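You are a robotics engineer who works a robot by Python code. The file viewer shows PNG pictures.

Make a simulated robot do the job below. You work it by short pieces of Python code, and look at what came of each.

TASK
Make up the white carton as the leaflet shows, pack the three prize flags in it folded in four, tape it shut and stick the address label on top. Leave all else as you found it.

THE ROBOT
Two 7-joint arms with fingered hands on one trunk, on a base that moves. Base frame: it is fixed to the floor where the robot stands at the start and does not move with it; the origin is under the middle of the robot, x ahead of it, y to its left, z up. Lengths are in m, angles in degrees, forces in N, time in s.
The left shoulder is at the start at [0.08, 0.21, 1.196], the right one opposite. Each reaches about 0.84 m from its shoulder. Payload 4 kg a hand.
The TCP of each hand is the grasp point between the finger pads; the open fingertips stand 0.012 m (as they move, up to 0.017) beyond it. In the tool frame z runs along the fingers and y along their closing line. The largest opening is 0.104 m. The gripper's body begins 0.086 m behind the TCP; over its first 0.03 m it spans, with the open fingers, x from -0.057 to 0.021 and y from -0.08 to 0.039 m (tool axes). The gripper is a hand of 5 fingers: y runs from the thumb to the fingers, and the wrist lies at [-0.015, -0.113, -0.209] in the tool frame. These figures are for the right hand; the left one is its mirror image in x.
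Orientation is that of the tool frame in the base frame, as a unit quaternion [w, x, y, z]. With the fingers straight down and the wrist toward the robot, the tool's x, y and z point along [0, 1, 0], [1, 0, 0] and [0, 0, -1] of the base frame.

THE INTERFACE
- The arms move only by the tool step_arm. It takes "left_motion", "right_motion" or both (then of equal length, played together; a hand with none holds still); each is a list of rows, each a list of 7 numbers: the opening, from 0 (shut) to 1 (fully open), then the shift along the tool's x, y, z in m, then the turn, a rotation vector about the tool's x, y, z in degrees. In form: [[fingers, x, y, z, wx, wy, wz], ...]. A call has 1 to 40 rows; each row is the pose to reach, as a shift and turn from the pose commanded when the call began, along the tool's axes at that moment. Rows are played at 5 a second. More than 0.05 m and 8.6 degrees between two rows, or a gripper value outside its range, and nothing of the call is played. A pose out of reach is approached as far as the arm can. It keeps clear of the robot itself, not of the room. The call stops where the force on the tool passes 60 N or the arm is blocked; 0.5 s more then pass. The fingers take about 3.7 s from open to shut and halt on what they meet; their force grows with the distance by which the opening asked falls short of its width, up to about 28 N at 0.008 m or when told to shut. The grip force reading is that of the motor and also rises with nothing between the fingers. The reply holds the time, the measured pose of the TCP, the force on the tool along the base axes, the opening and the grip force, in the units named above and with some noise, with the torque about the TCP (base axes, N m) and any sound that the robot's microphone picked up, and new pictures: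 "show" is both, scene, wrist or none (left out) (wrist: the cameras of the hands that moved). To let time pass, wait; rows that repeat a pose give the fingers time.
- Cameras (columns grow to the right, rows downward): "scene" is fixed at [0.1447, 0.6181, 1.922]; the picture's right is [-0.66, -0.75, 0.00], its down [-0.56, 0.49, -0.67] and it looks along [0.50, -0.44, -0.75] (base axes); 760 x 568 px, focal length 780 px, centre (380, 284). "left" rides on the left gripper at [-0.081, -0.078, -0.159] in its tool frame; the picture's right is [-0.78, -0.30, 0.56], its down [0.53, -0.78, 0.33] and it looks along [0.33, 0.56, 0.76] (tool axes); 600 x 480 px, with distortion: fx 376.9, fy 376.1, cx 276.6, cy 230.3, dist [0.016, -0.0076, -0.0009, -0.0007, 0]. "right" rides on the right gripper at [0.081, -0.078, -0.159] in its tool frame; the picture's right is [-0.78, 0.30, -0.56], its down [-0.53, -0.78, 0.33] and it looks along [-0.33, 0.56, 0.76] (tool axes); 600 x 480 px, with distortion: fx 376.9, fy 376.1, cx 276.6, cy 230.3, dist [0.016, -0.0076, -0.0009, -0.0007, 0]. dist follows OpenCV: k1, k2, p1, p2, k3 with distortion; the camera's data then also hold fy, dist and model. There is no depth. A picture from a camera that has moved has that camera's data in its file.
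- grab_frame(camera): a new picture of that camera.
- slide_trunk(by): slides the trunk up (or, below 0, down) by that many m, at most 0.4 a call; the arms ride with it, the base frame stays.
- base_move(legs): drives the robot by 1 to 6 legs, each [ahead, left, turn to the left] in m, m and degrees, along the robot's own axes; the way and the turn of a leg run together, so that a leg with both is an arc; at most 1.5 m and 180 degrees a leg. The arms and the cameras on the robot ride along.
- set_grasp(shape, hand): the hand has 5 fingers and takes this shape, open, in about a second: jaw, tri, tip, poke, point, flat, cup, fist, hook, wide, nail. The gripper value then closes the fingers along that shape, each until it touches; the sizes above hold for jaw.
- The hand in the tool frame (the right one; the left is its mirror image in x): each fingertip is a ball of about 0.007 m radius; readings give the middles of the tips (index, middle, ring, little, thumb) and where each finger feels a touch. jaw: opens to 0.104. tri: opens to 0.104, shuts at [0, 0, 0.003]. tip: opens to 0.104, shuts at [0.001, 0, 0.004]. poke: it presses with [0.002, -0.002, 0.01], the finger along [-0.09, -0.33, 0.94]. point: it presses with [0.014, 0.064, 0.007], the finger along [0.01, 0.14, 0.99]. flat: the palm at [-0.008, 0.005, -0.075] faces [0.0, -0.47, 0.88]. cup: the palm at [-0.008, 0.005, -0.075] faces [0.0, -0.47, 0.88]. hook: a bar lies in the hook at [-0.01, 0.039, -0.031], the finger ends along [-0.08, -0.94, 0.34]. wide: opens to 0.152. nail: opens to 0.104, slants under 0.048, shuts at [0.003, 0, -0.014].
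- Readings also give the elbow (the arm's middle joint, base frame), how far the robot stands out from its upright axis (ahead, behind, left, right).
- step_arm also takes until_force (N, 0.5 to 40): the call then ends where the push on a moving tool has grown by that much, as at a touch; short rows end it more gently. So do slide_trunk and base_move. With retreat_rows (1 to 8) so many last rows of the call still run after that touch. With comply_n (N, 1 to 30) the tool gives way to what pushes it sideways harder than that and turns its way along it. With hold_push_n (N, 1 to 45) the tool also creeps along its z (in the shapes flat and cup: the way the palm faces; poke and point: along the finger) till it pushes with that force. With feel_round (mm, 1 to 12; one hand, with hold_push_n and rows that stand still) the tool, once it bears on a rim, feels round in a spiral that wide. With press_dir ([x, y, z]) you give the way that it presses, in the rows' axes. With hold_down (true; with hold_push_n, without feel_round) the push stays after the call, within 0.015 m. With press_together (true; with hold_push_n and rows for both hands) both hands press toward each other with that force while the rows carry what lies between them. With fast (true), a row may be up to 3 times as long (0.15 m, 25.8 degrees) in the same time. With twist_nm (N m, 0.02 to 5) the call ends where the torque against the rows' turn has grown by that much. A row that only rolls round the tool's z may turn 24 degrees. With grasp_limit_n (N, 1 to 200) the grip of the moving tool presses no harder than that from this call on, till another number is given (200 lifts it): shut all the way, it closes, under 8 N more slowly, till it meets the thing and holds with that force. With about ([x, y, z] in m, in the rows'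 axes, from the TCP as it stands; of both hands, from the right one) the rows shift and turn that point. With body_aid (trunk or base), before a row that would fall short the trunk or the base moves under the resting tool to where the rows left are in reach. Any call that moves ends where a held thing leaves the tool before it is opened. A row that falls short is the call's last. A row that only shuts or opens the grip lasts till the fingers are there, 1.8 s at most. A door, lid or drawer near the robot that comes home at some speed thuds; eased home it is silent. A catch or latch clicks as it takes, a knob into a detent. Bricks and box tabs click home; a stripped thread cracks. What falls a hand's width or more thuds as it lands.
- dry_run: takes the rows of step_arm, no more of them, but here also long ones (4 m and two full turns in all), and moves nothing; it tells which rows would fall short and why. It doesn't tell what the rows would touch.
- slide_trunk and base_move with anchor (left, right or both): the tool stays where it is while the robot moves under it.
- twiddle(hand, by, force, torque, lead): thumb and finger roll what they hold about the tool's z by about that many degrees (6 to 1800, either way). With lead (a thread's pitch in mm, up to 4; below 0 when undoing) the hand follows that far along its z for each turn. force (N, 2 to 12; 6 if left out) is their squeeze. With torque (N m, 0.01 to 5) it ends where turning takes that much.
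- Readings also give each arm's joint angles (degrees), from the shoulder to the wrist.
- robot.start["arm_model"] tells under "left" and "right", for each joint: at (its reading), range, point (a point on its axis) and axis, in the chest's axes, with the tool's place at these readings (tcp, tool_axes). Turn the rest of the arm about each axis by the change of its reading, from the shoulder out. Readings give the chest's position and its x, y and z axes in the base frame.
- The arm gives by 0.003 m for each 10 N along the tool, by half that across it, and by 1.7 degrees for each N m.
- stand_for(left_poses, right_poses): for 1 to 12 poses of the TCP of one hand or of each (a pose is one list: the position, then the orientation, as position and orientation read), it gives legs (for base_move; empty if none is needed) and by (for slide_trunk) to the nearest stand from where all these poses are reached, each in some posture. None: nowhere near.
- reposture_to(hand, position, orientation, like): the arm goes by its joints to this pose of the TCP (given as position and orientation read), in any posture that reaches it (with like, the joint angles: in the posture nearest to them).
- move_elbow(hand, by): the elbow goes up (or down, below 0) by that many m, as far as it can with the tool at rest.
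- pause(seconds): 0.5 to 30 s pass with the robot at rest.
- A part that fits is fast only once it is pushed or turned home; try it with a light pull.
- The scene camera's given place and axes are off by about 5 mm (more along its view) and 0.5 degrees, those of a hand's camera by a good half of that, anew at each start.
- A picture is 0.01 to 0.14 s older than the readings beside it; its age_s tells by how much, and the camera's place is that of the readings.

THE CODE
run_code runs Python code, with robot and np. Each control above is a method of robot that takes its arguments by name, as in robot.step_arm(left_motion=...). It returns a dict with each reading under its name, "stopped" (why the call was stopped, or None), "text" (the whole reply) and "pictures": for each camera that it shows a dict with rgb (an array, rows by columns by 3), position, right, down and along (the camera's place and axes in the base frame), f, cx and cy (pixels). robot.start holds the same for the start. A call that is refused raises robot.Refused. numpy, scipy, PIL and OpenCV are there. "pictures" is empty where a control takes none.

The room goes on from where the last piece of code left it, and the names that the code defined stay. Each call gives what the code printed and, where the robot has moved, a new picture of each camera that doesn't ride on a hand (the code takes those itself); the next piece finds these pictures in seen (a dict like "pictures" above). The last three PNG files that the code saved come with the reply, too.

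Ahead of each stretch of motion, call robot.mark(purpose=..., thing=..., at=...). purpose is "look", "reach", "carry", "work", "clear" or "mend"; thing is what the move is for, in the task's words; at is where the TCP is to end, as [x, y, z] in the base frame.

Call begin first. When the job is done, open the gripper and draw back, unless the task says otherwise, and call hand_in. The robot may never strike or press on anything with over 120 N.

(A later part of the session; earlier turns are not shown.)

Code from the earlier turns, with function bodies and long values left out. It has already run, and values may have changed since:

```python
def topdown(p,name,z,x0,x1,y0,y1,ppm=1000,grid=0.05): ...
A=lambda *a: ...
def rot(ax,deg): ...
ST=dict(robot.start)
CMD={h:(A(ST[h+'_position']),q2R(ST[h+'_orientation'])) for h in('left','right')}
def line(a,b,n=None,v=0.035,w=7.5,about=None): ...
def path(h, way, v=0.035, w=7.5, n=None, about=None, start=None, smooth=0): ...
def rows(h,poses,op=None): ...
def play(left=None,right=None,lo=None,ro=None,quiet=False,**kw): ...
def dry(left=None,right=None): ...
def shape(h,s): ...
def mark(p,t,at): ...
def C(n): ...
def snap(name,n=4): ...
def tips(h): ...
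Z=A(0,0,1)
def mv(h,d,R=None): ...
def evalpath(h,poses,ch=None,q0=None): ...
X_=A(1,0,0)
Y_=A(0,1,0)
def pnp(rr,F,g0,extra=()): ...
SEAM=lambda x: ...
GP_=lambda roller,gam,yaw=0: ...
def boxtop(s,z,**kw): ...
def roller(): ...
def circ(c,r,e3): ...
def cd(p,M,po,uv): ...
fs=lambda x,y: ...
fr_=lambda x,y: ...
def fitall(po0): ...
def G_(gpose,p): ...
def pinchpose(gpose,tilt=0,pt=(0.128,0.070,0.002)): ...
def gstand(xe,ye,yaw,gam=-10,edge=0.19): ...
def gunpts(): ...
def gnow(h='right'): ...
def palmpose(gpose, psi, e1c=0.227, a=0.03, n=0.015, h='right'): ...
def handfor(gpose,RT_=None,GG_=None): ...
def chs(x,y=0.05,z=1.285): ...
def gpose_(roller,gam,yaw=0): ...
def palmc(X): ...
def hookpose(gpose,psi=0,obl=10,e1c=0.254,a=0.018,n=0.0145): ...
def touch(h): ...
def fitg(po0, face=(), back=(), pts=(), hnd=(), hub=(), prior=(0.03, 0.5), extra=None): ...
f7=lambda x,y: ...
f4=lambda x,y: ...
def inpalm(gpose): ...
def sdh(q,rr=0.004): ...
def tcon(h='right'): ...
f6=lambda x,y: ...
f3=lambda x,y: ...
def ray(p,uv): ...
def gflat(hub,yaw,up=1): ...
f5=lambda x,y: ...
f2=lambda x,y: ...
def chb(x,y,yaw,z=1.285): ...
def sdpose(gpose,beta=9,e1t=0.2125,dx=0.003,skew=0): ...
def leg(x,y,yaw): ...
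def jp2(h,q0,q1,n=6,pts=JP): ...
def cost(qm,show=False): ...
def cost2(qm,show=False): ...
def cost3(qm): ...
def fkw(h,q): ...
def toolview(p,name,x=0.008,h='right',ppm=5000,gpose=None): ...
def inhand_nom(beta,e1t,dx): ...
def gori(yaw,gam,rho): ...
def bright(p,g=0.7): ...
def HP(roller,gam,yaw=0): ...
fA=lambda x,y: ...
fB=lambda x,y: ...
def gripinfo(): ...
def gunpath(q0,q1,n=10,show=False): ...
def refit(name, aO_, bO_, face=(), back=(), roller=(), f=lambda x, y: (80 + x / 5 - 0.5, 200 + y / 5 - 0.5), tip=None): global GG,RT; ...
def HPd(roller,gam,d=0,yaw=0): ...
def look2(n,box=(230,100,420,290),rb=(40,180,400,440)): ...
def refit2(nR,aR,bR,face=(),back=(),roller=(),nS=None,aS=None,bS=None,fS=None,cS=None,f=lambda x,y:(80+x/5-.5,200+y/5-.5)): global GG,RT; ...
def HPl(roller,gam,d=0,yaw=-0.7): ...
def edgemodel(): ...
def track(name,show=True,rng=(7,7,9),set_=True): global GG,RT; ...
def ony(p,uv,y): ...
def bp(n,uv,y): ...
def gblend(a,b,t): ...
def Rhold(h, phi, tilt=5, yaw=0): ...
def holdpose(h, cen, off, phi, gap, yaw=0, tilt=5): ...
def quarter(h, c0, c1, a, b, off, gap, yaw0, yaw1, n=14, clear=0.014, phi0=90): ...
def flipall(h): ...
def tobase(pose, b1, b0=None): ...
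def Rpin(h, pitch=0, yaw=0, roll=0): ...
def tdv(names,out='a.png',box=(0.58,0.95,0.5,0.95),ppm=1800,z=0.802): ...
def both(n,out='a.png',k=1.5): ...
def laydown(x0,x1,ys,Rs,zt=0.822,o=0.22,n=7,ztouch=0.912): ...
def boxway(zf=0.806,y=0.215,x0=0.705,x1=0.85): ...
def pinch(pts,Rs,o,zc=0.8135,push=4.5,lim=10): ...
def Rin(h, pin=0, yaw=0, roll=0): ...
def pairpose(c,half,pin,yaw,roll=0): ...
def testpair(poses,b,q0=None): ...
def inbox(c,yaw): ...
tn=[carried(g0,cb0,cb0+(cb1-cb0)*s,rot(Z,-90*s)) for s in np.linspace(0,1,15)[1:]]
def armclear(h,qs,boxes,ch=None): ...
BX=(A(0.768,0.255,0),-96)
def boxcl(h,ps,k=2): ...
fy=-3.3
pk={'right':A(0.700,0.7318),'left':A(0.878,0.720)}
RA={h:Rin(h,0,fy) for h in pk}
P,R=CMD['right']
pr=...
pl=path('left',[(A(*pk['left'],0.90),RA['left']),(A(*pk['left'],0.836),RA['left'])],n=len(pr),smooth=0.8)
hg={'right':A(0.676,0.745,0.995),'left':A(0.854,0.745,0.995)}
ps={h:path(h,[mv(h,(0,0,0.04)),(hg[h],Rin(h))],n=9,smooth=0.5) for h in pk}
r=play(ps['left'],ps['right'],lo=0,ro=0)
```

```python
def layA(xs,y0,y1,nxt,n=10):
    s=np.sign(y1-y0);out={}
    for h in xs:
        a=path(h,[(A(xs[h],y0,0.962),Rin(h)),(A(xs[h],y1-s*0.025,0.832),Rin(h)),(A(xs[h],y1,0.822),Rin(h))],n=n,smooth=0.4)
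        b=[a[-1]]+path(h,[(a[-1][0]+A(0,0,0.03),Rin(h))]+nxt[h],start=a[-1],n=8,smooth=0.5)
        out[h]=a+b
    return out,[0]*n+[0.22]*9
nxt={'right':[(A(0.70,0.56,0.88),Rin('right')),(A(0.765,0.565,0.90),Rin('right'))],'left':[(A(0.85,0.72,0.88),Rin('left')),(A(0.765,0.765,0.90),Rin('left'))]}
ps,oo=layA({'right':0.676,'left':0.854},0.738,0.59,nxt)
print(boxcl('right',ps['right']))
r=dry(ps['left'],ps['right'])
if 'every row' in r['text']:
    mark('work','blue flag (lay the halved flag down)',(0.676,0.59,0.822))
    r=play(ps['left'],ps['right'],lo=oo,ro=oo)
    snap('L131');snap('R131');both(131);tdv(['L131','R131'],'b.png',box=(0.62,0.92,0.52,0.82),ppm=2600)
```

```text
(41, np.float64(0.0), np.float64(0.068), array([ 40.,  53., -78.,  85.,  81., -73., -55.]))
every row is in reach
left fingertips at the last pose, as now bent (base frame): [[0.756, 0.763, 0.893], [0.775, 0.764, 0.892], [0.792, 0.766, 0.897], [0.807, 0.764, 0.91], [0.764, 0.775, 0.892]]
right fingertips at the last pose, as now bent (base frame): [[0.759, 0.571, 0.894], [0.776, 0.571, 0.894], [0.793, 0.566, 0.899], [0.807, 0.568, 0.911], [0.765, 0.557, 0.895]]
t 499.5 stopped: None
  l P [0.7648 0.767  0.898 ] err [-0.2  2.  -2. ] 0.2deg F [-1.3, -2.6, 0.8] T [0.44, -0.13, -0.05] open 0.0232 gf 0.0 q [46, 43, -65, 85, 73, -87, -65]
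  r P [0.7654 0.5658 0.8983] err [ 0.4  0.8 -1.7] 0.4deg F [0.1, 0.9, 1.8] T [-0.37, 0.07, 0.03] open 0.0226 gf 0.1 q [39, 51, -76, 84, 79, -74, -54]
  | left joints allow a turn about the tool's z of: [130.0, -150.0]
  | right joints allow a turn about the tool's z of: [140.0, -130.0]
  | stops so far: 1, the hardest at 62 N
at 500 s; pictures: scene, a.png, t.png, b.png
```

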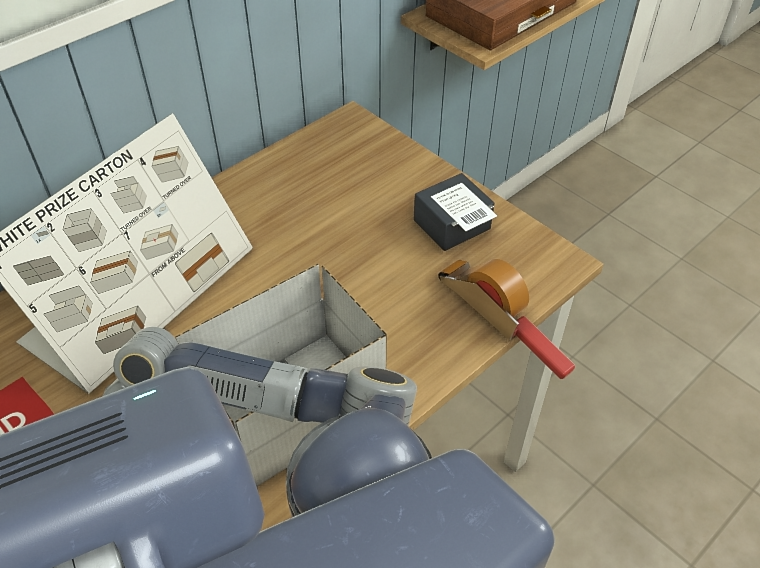

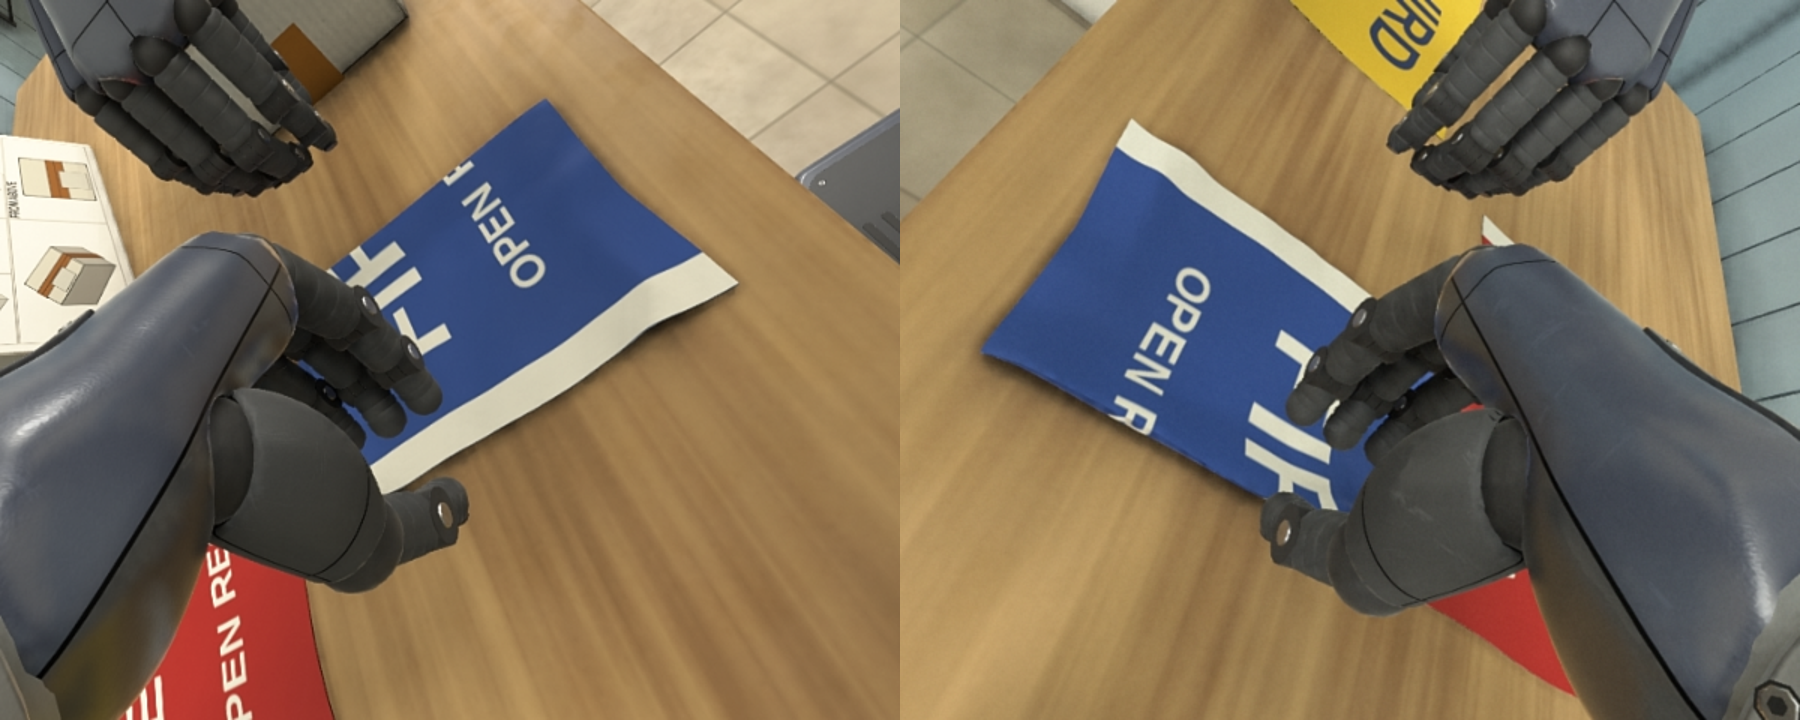

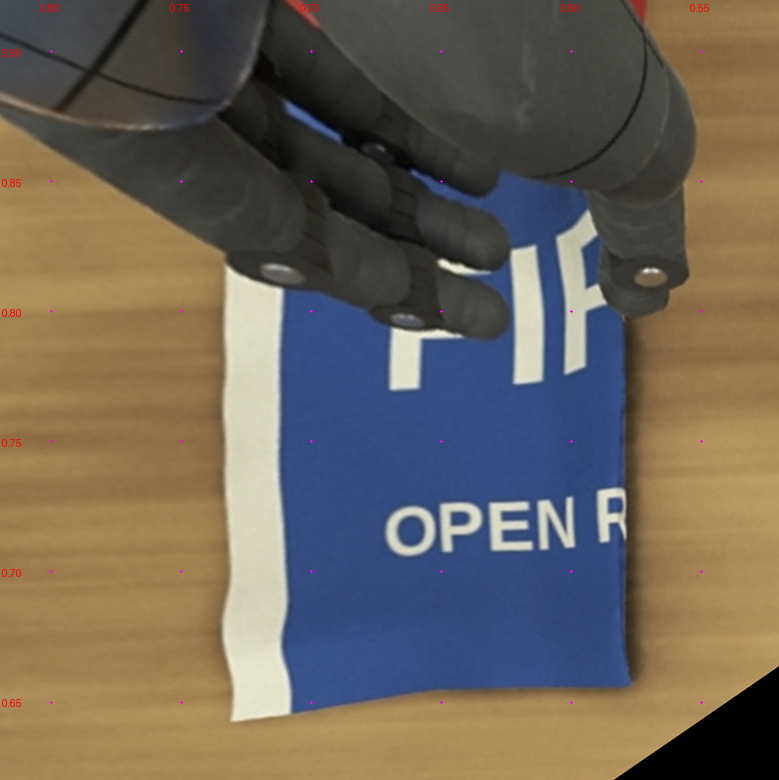

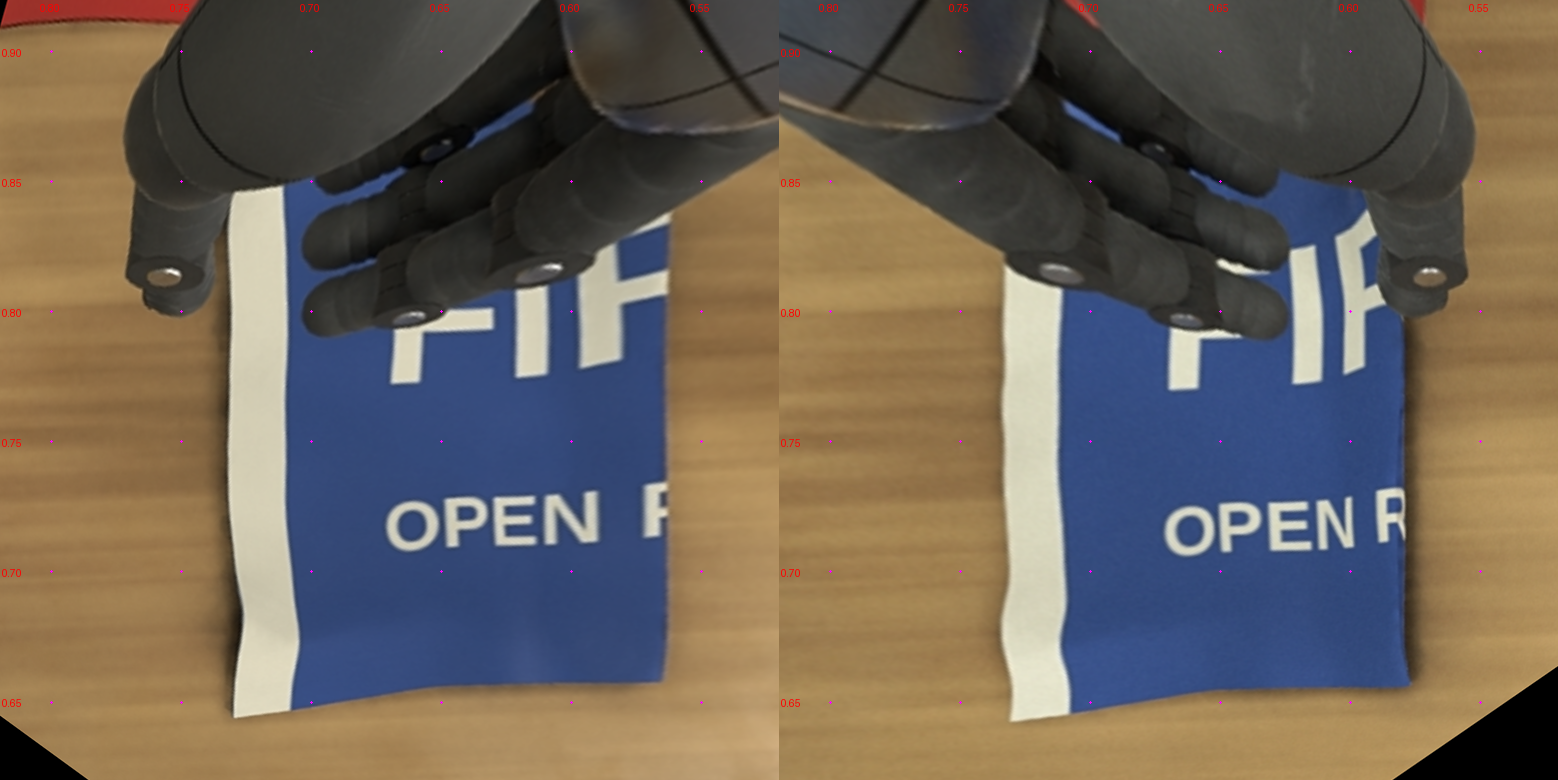

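```python
def handsph(h,o=0):
    S=[];d=o*0.052
    for x,z in((0.006,0.004),(-0.011,0.004),(-0.027,0),(-0.043,-0.012)):
        xb=-0.017+(x+0.0185)*1.17
        S+=[(x,0.004+d,z,0.0075),((x+xb)/2,0.018+d*0.8,z-0.018,0.009),(xb,0.028+d*0.55,z-0.04,0.0095),(xb,0.03+d*0.25,-0.06,0.01),(xb,0.027,-0.08,0.013)]
        S+=[(xb*0.92,0.004,-0.098,0.016),(xb*0.8-0.003,-0.022,-0.115,0.018)]
    S+=[(0,-0.01-d,0.003,0.0075),(0.003,-0.027-d*0.8,-0.02,0.0095),(0.006,-0.038-d*0.5,-0.05,0.013),(0.004,-0.045-d*0.2,-0.075,0.016),(0.002,-0.052,-0.1,0.018)]
    for t in(0,0.33,0.66,1): S.append((-0.015,-0.052-0.04*t,-0.128-0.053*t,0.035))
    S+=[(-0.015,-0.113,-0.209,0.05),(0.083,-0.083,-0.166,0.022),(0.05,-0.08,-0.163,0.01)]
    S=np.array(S)
    if h=='left': S[:,0]*=-1
    return S
def sphw(h,pose,o=0):
    S=handsph(h,o);return pose[0]+S[:,:3]@pose[1].T,S[:,3]
def Rgen(h,yaw,back,inn,by=0):
    # yaw: wrist swung outward; back: fingertips toward the robot; inn: wrist stood inward (fingertips outward)
    s=1 if h=='right' else -1
    return rot(Z,by)@rot(X_,-s*inn)@rot(Y_,back)@Rpin(h,0,s*yaw)
def fitm(d,z,half,yaw,back,inn,o=0):
    # in the carton's frame (x across, y along): how far the hand stands out beyond walls and flaps, and the gap between the hands
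    W,rr=sphw('right',(A(d,-half,z),Rgen('right',yaw,back,inn)),o)
    out={}
    for nm,zt in(('wall',0.905),('flap',0.993)):
        dz=np.maximum(W[:,2]-zt,0);re=np.sqrt(np.maximum(rr**2-dz**2,0));m=(dz<rr)
        out[nm]=np.array([(-W[m,0]+re[m]).max()-0.088,(W[m,0]+re[m]).max()-0.088,(-W[m,1]+re[m]).max()-0.128]) if m.any() else np.full(3,-0.1)
    return out['wall'],out['flap'],2*(-(W[:,1]+rr)).min()
for d,z in((-0.045,0.92),(-0.005,0.875),(0.035,0.84),(0.035,0.83)):
    best=[]
    for yaw in range(30,91,5):
        for back in range(-10,31,5):
            for inn in range(-10,26,5):
                w,f_,g_=fitm(d,z,0.058,yaw,back,inn,0.1 if d>0.03 else 0)
                if g_>0.015: best.append((max(w.max()+0.006,f_.max())+0.0001*(yaw-35),yaw,back,inn,w.round(3),f_.round(3),round(g_,3)))
    best.sort(key=lambda b:b[0]);print(d,z)
    for b in best[:4]: print('  ',b[1:])
pkB={'right':A(0.765,0.593),'left':A(0.754,0.709)}
for yw in(30,35,40):
    print(yw,fitm(0,0.9,0.058,yw,0,0,0.3)[2])
    ps={h:path(h,[(A(*pkB[h],0.836),Rgen(h,yw,0,0,4))],n=9) for h in pkB};r=robot.dry_run(left_motion=rows('left',ps['left']),right_motion=rows('right',ps['right']));print(r['text'].split('\n')[0])
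```

```text
-0.045 0.92
   (55, 30, 5, array([-0.047, -0.105, -0.05 ]), array([-0.028, -0.034, -0.029]), np.float64(0.021))
   (50, 30, 5, array([-0.047, -0.107, -0.049]), array([-0.026, -0.035, -0.033]), np.float64(0.023))
   (60, 25, 5, array([-0.048, -0.105, -0.054]), array([-0.027, -0.038, -0.027]), np.float64(0.019))
   (45, 30, 0, array([-0.046, -0.108, -0.047]), array([-0.025, -0.036, -0.027]), np.float64(0.035))
-0.005 0.875
   (40, 15, 5, array([-0.057, -0.026, -0.033]), array([-0.051, -0.011, -0.006]), np.float64(0.018))
   (40, 10, 5, array([-0.055, -0.037, -0.033]), array([-0.042, -0.017, -0.006]), np.float64(0.02))
   (40, 20, 5, array([-0.059, -0.018, -0.032]), array([-0.056, -0.006, -0.006]), np.float64(0.017))
   (40, 5, 5, array([-0.053, -0.039, -0.033]), array([-0.033, -0.023, -0.005]), np.float64(0.021))
0.035 0.84
   (40, 0, 5, array([-0.075,  0.01 , -0.037]), array([0.013, 0.01 , 0.009]), np.float64(0.023))
   (45, 0, 5, array([-0.077,  0.011, -0.037]), array([0.013, 0.011, 0.013]), np.float64(0.022))
   (50, 0, 5, array([-0.079,  0.012, -0.034]), array([0.011, 0.012, 0.017]), np.float64(0.02))
   (35, 5, 0, array([-0.078,  0.014, -0.033]), array([-0.05 ,  0.015,  0.019]), np.float64(0.031))
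0.035 0.83
   (40, 0, 5, array([-0.069,  0.01 , -0.034]), array([0.016, 0.01 , 0.012]), np.float64(0.023))
   (45, 0, 5, array([-0.072,  0.011, -0.031]), array([0.016, 0.011, 0.016]), np.float64(0.022))
   (50, 0, 5, array([-0.075,  0.012, -0.028]), array([0.016, 0.012, 0.02 ]), np.float64(0.02))
   (35, 5, 0, array([-0.074,  0.015, -0.031]), array([-0.004,  0.015,  0.022]), np.float64(0.031))
30 0.011239782971783165
every row is in reach
35 0.031234449082300983
every row is in reach
40 0.032101841617367025
every row is in reach
at 500 s; pictures: scene
```

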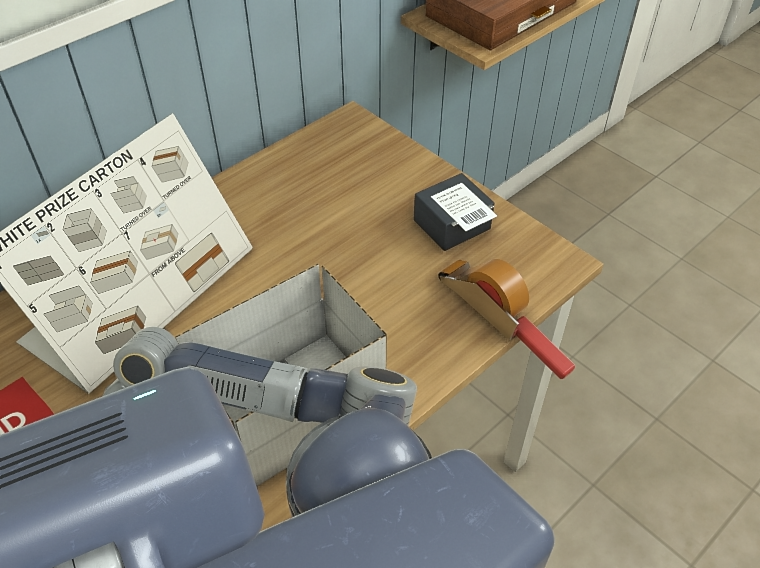

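```python
RB={h:Rgen(h,35,0,0,4) for h in pkB}
ps={h:path(h,[(A(*pkB[h],0.838),RB[h])],n=8) for h in pkB}
mark('reach','blue flag (middles of its two sides)',(*pkB['right'],0.814))
r=play(ps['left'],ps['right'],lo=0.3,ro=0.3,quiet=True)
mark('work','blue flag (second fold)',(0.76,0.593,0.95))
r=pinch(pkB,RB,0.3)
snap('L132');snap('R132')
ps={h:path(h,[mv(h,(0,0,0.14))],n=7) for h in pkB}
r=play(ps['left'],ps['right'],lo=0,ro=0)
snap('L133');snap('R133');both(132,'b.png');both(133)
```

```text
t 505.9 stopped: None
  l P [0.7525 0.709  0.8132] err [-1.5  0.  -0.3] 0.3deg F [0.1, -1.8, 2.7] T [0.17, 0.01, -0.03] open 0.0 gf 10.0 q [59, 4, -75, 99, 13, -64, -15]
  r P [0.7635 0.5943 0.8132] err [-1.5  1.3 -0.3] 0.4deg F [-0.2, 1.1, 4.0] T [-0.14, 0.0, 0.04] open 0.0 gf 10.6 q [46, 27, -86, 93, 26, -57, 3]
  | left_mean force: [0.0, -2.17, 4.56]
  | right_mean force: [0.65, 1.87, 4.25]
  | left joints allow a turn about the tool's z of: [190.0, -110.0]
  | right joints allow a turn about the tool's z of: [120.0, -170.0]
  | stops so far: 1, the hardest at 62 N
right [[0.0058, 0.0109, 0.0029], [-0.0108, 0.0058, 0.0039], [-0.0282, 0.0025, 0.0002], [-0.0425, 0.0047, -0.0129], [0.0, -0.0054, 0.0031]]
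left [[-0.0087, 0.0006, 0.0045], [0.0114, 0.0127, 0.0042], [0.0285, 0.0009, 0.0017], [0.042, 0.0043, -0.0128], [0.0026, -0.0015, 0.0018]]
t 508.4 stopped: None
  l P [0.7528 0.7092 0.9519] err [ 0.3  0.2 -1.3] 0.1deg F [1.3, -1.9, -0.6] T [0.25, 0.25, -0.08] open 0.0 gf 3.2 q [40, 28, -64, 114, 25, -86, 6]
  r P [0.7649 0.5938 0.9508] err [ 1.4 -0.5 -2.4] 0.2deg F [0.0, -1.4, -0.5] T [0.05, 0.03, -0.18] open 0.0 gf 10.0 q [35, 42, -72, 107, 36, -78, 12]
  | left joints allow a turn about the tool's z of: [200.0, -60.0]
  | right joints allow a turn about the tool's z of: [60.0, -190.0]
  | stops so far: 1, the hardest at 62 N
at 509 s; pictures: scene, b.png, a.png
```

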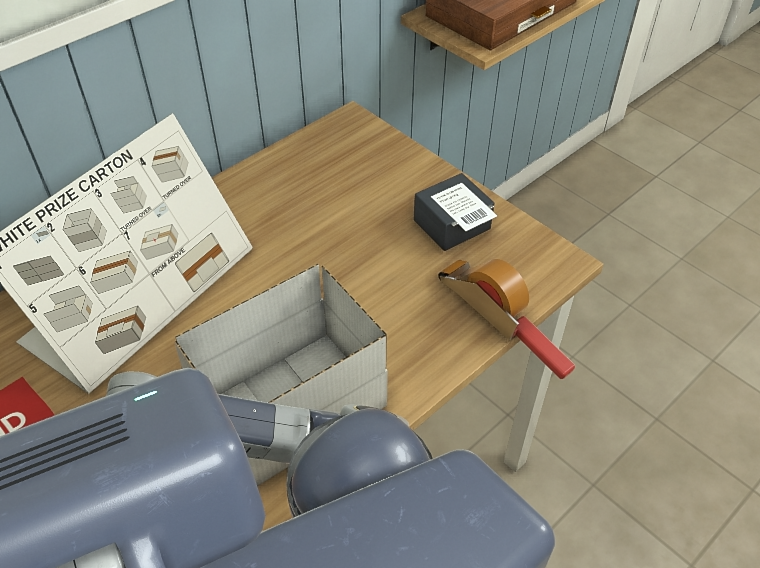

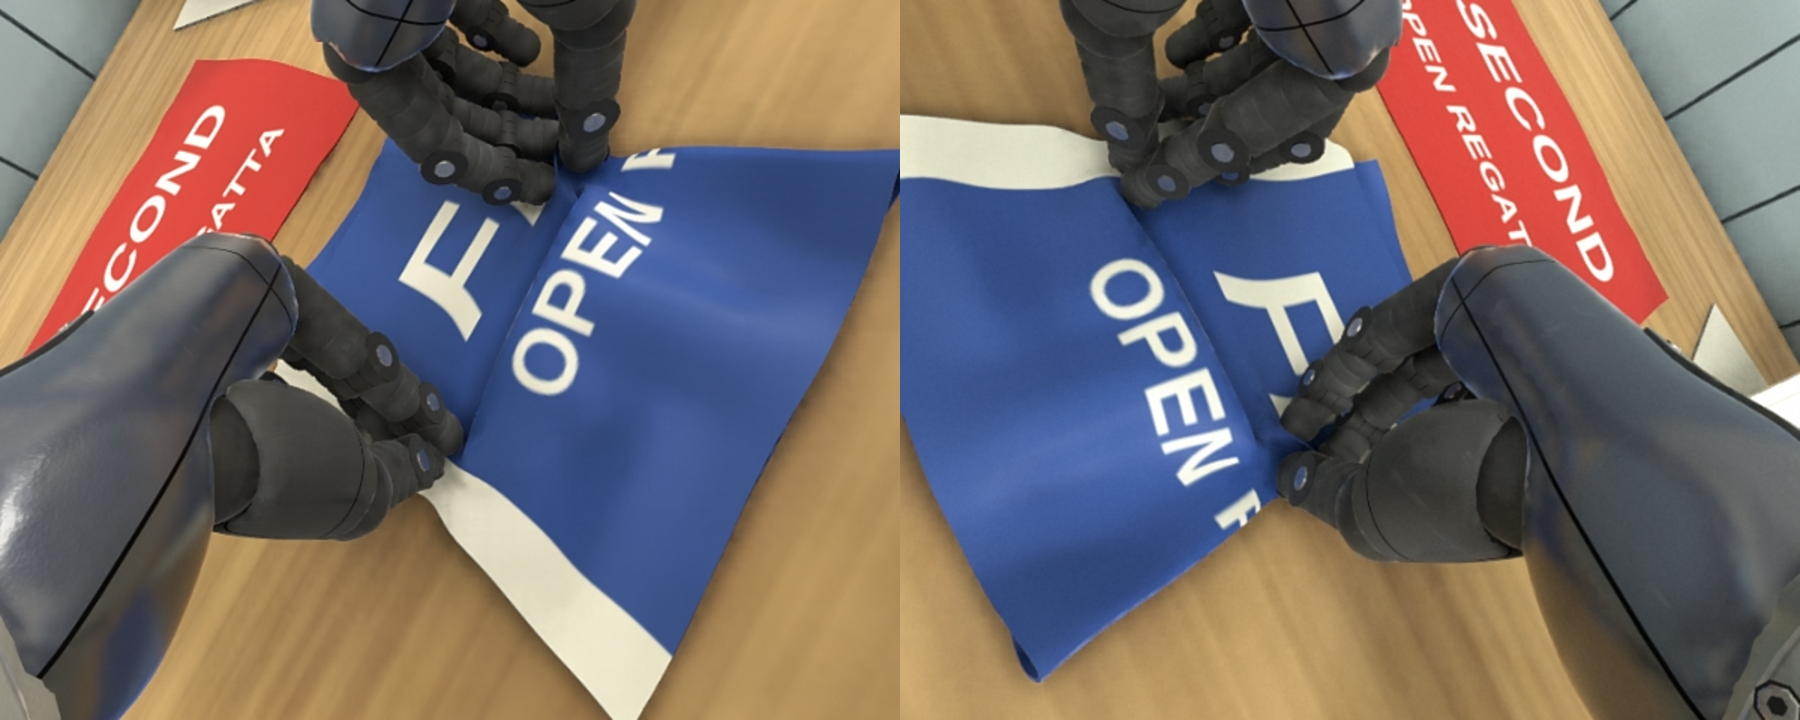

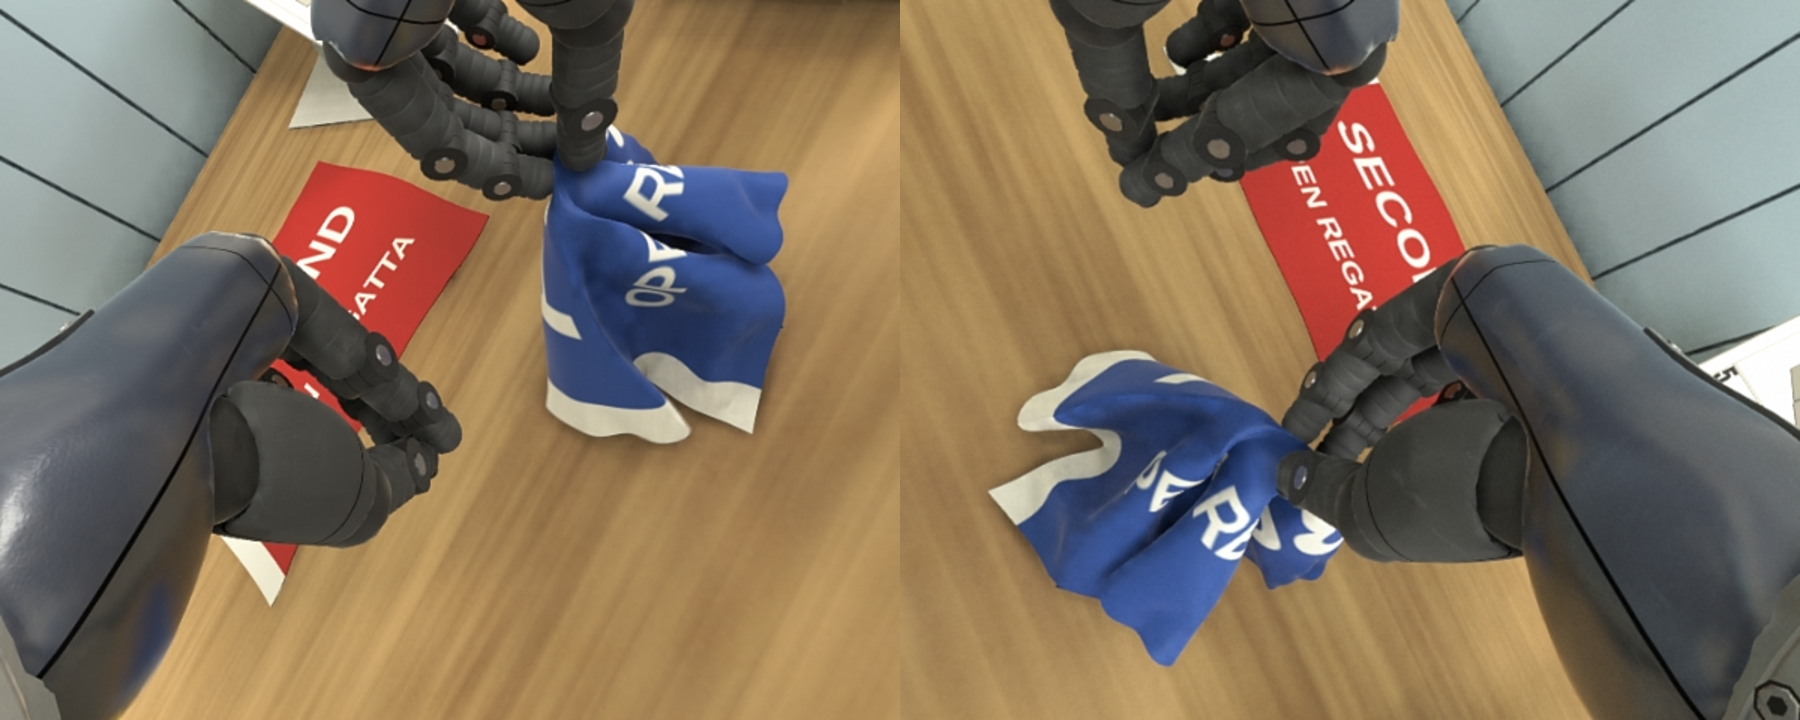

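```python
pr=path('right',[(A(0.765,0.66,1.0),RB['right']),(A(0.765,0.75,1.0),RB['right']),(A(0.765,0.72,0.95),RB['right']),(A(0.765,0.61,0.84),RB['right']),(A(0.765,0.585,0.824),RB['right'])],v=0.03,smooth=0.5)
pl=path('left',[(A(0.75,0.90,1.0),RB['left'])],n=6);pl+=path('left',[(A(0.745,0.80,0.94),Rgen('left',45,0,0))],start=pl[-1],n=len(pr)-6)
print(len(pr),[round(a[0][1]-b[0][1],3) for a,b in zip(pl,pr)])
r=dry(pl,pr)
mark('mend','blue flag (lay it out again)',pr[-1][0])
r=play(pl,pr,lo=0.5,ro=0)
shape('left','tip')
snap('L134');snap('R134');both(134);tdv(['L134','R134'],'b.png',box=(0.62,0.92,0.52,0.82),ppm=2600)
```

```text
14 [np.float64(0.123), np.float64(0.132), np.float64(0.138), np.float64(0.141), np.float64(0.144), np.float64(0.157), np.float64(0.159), np.float64(0.164), np.float64(0.172), np.float64(0.18), np.float64(0.187), np.float64(0.195), np.float64(0.204), np.float64(0.215)]
every row is in reach
left fingertips at the last pose, as now bent (base frame): [[0.743, 0.793, 0.935], [0.762, 0.8, 0.936], [0.768, 0.818, 0.938], [0.779, 0.827, 0.951], [0.747, 0.803, 0.938]]
right fingertips at the last pose, as now bent (base frame): [[0.771, 0.596, 0.819], [0.779, 0.58, 0.817], [0.786, 0.565, 0.822], [0.797, 0.554, 0.835], [0.762, 0.581, 0.819]]
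t 512.4 stopped: None
  l P [0.7454 0.8004 0.939 ] err [ 0.4  0.4 -1. ] 0.3deg F [-0.1, -1.7, 0.3] T [0.26, 0.02, 0.17] open 0.0528 gf 0.1 q [59, 26, -60, 111, 45, -89, -26]
  r P [0.7669 0.5848 0.8219] err [ 1.9 -0.2 -2.1] 0.4deg F [-1.0, 0.6, 2.3] T [-0.28, 0.06, 0.07] open 0.0 gf 9.8 q [48, 31, -89, 94, 27, -56, 5]
  | left joints allow a turn about the tool's z of: [180.0, -90.0]
  | right joints allow a turn about the tool's z of: [120.0, -180.0]
  | stops so far: 1, the hardest at 62 N
left tip [[0.0006, 0.0578, 0.0018], [0.009, -0.0029, -0.0446], [0.0263, -0.0079, -0.0511], [0.0371, -0.0094, -0.0562], [-0.0007, -0.0586, 0.0019]] None
at 513 s; pictures: scene, a.png, t.png, b.png
```

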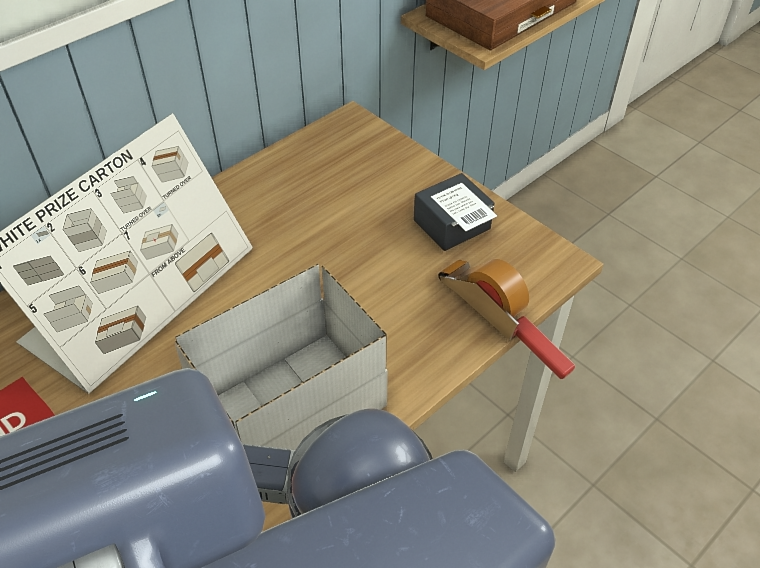

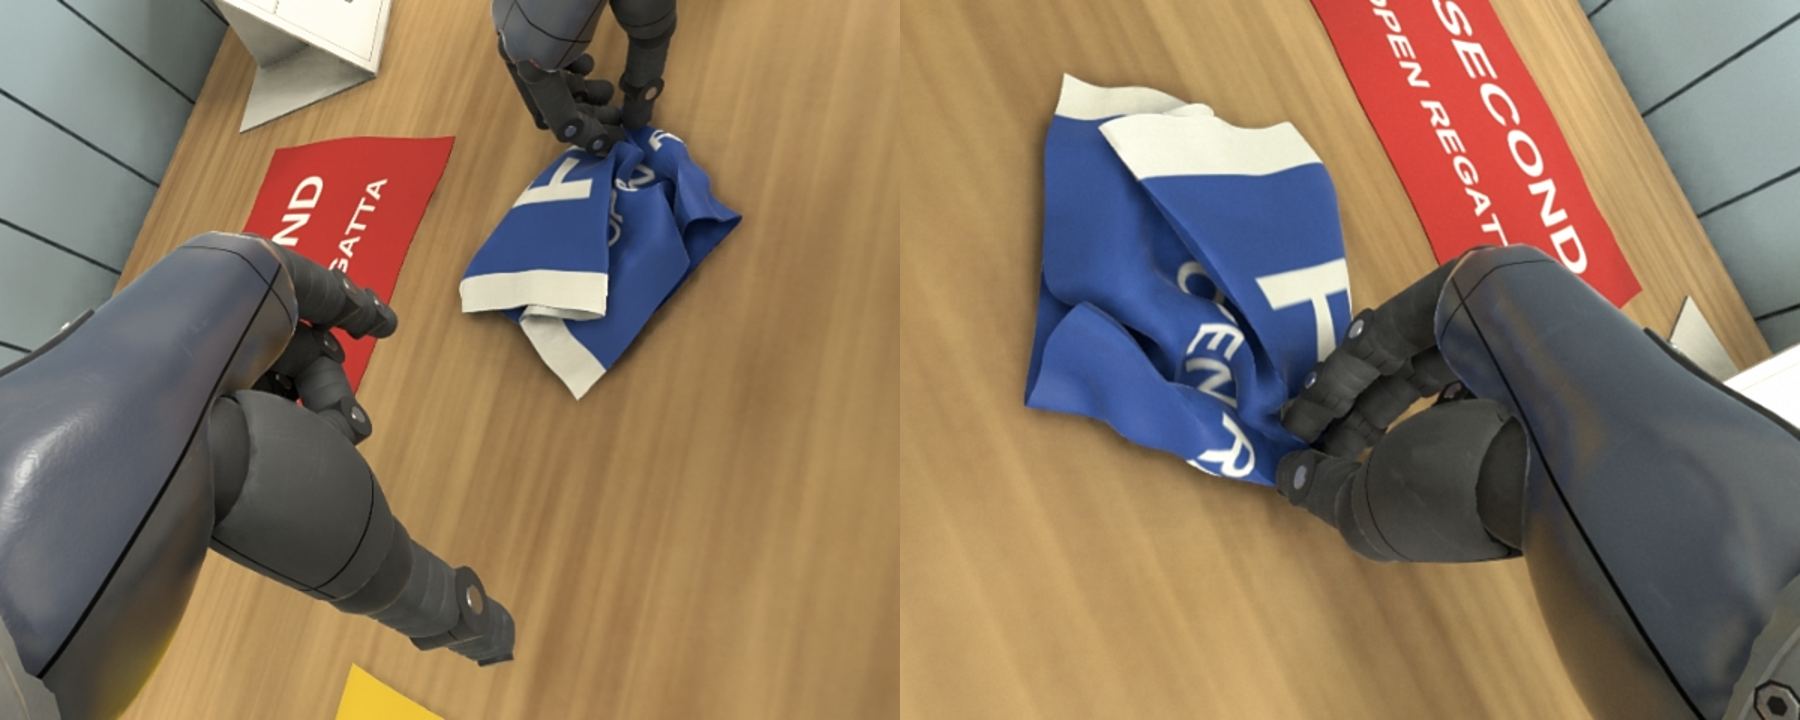

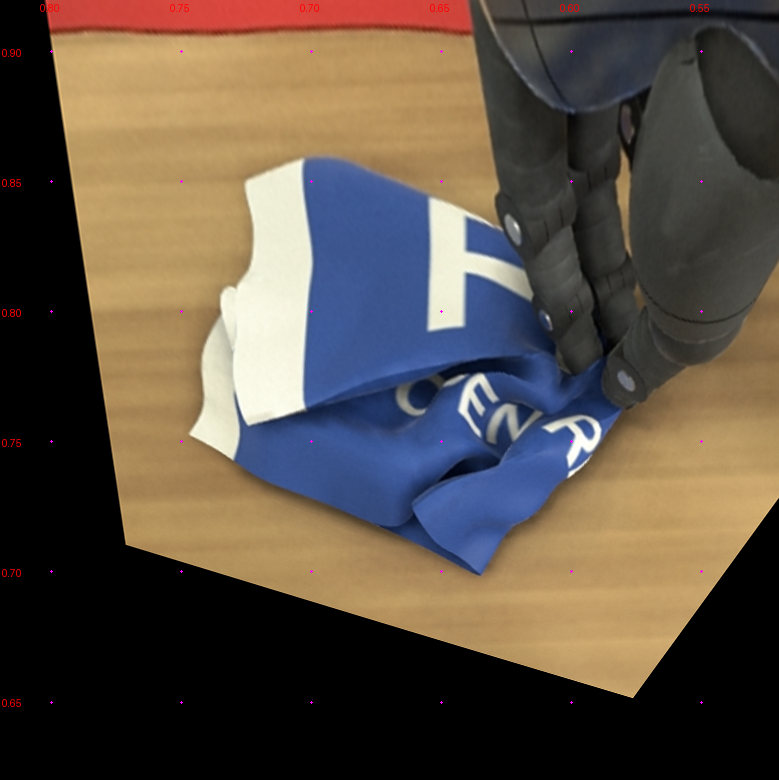

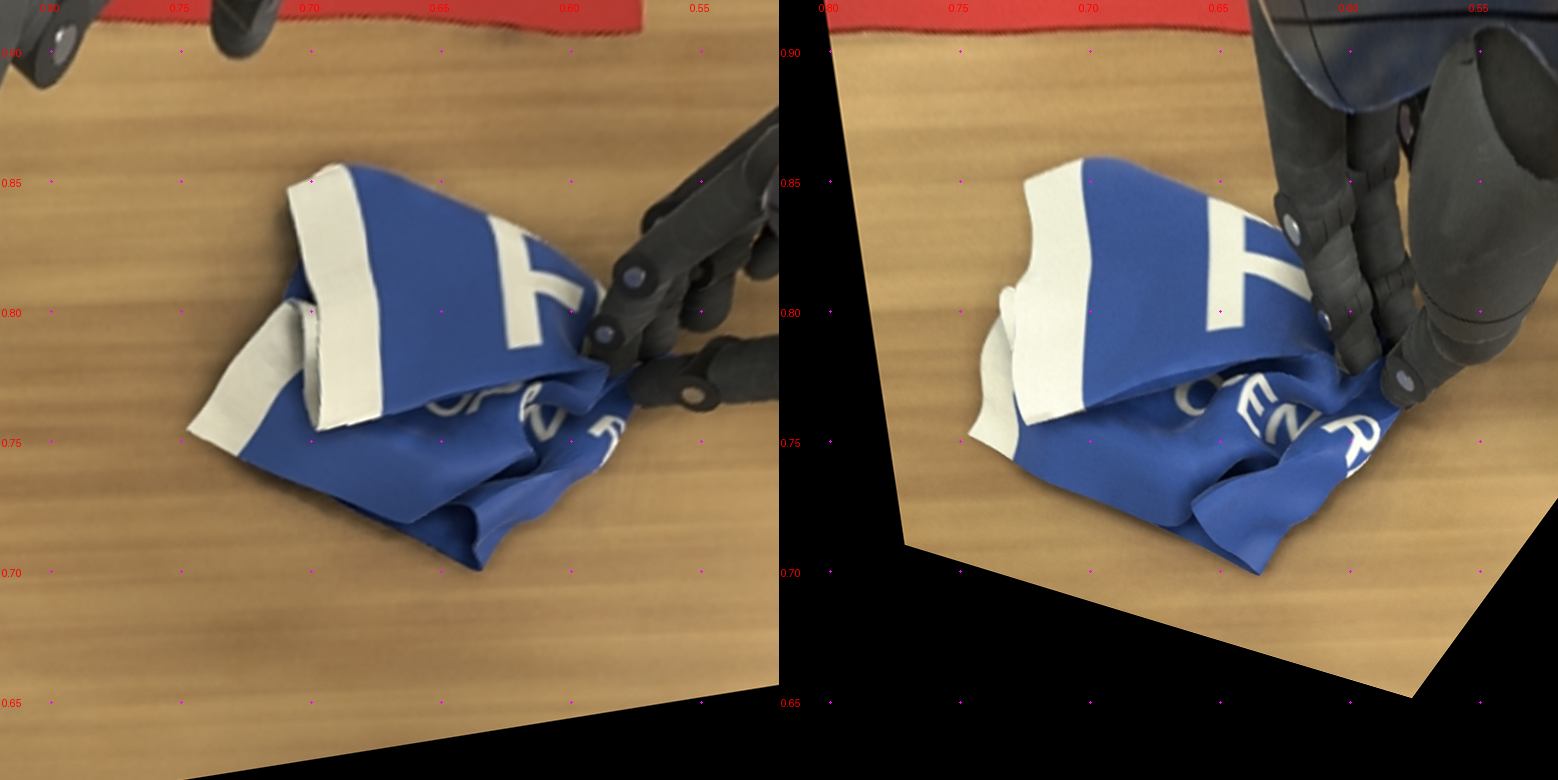

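```python
Rl_=Rgen('left',45,0,0)
pl=path('left',[(A(0.759,0.737,0.85),Rl_),(A(0.759,0.734,0.826),Rl_)],n=6)
mark('mend','blue flag (draw the pleat open)',(0.66,0.722,0.814))
r=play(left=pl+[pl[-1]],lo=[0.03]*7,quiet=True);print(ST['left_fingertips'])
r=play(left=[(A(0.759,0.734,0.8135),Rl_)]*2,lo=0.03,quiet=True)
pl=[CMD['left']]+line(CMD['left'],(A(0.657,0.722,0.8135),Rl_),n=7)
r=play(left=pl,lo=0.03,hold_push_n=4)
pl=path('left',[mv('left',(0,0,0.025)),(A(0.72,0.76,0.88),Rgen('left',35,0,0,4))],n=4,smooth=0.4)
r=play(left=pl,lo=0.3,quiet=True)
snap('L135');snap('R135');both(135);tdv(['L135','R135'],'b.png',box=(0.62,0.92,0.52,0.82),ppm=2600)
```

```text
[[-0.0004, 0.0256, 0.0041], [0.0092, -0.0036, -0.0469], [0.0254, -0.0078, -0.055], [0.0373, -0.0075, -0.061], [0.0002, -0.0295, 0.0034]]
t 518.2 stopped: None
  l P [0.6582 0.7218 0.8118] err [ 1.2 -0.2 -1.7] 0.3deg F [3.6, -1.1, 6.5] T [0.26, 0.12, 0.05] open 0.0043 gf 0.1 q [58, -26, -46, 111, 14, -75, -64]
  | left_touch: [[-0.0043, 0.0106, 0.0118], -, -, -, [-0.0032, -0.0116, 0.0122]]
  | left joints allow a turn about the tool's z of: [210.0, 0.0]
  | stops so far: 1, the hardest at 62 N
at 520 s; pictures: scene, a.png, t.png, b.png
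```

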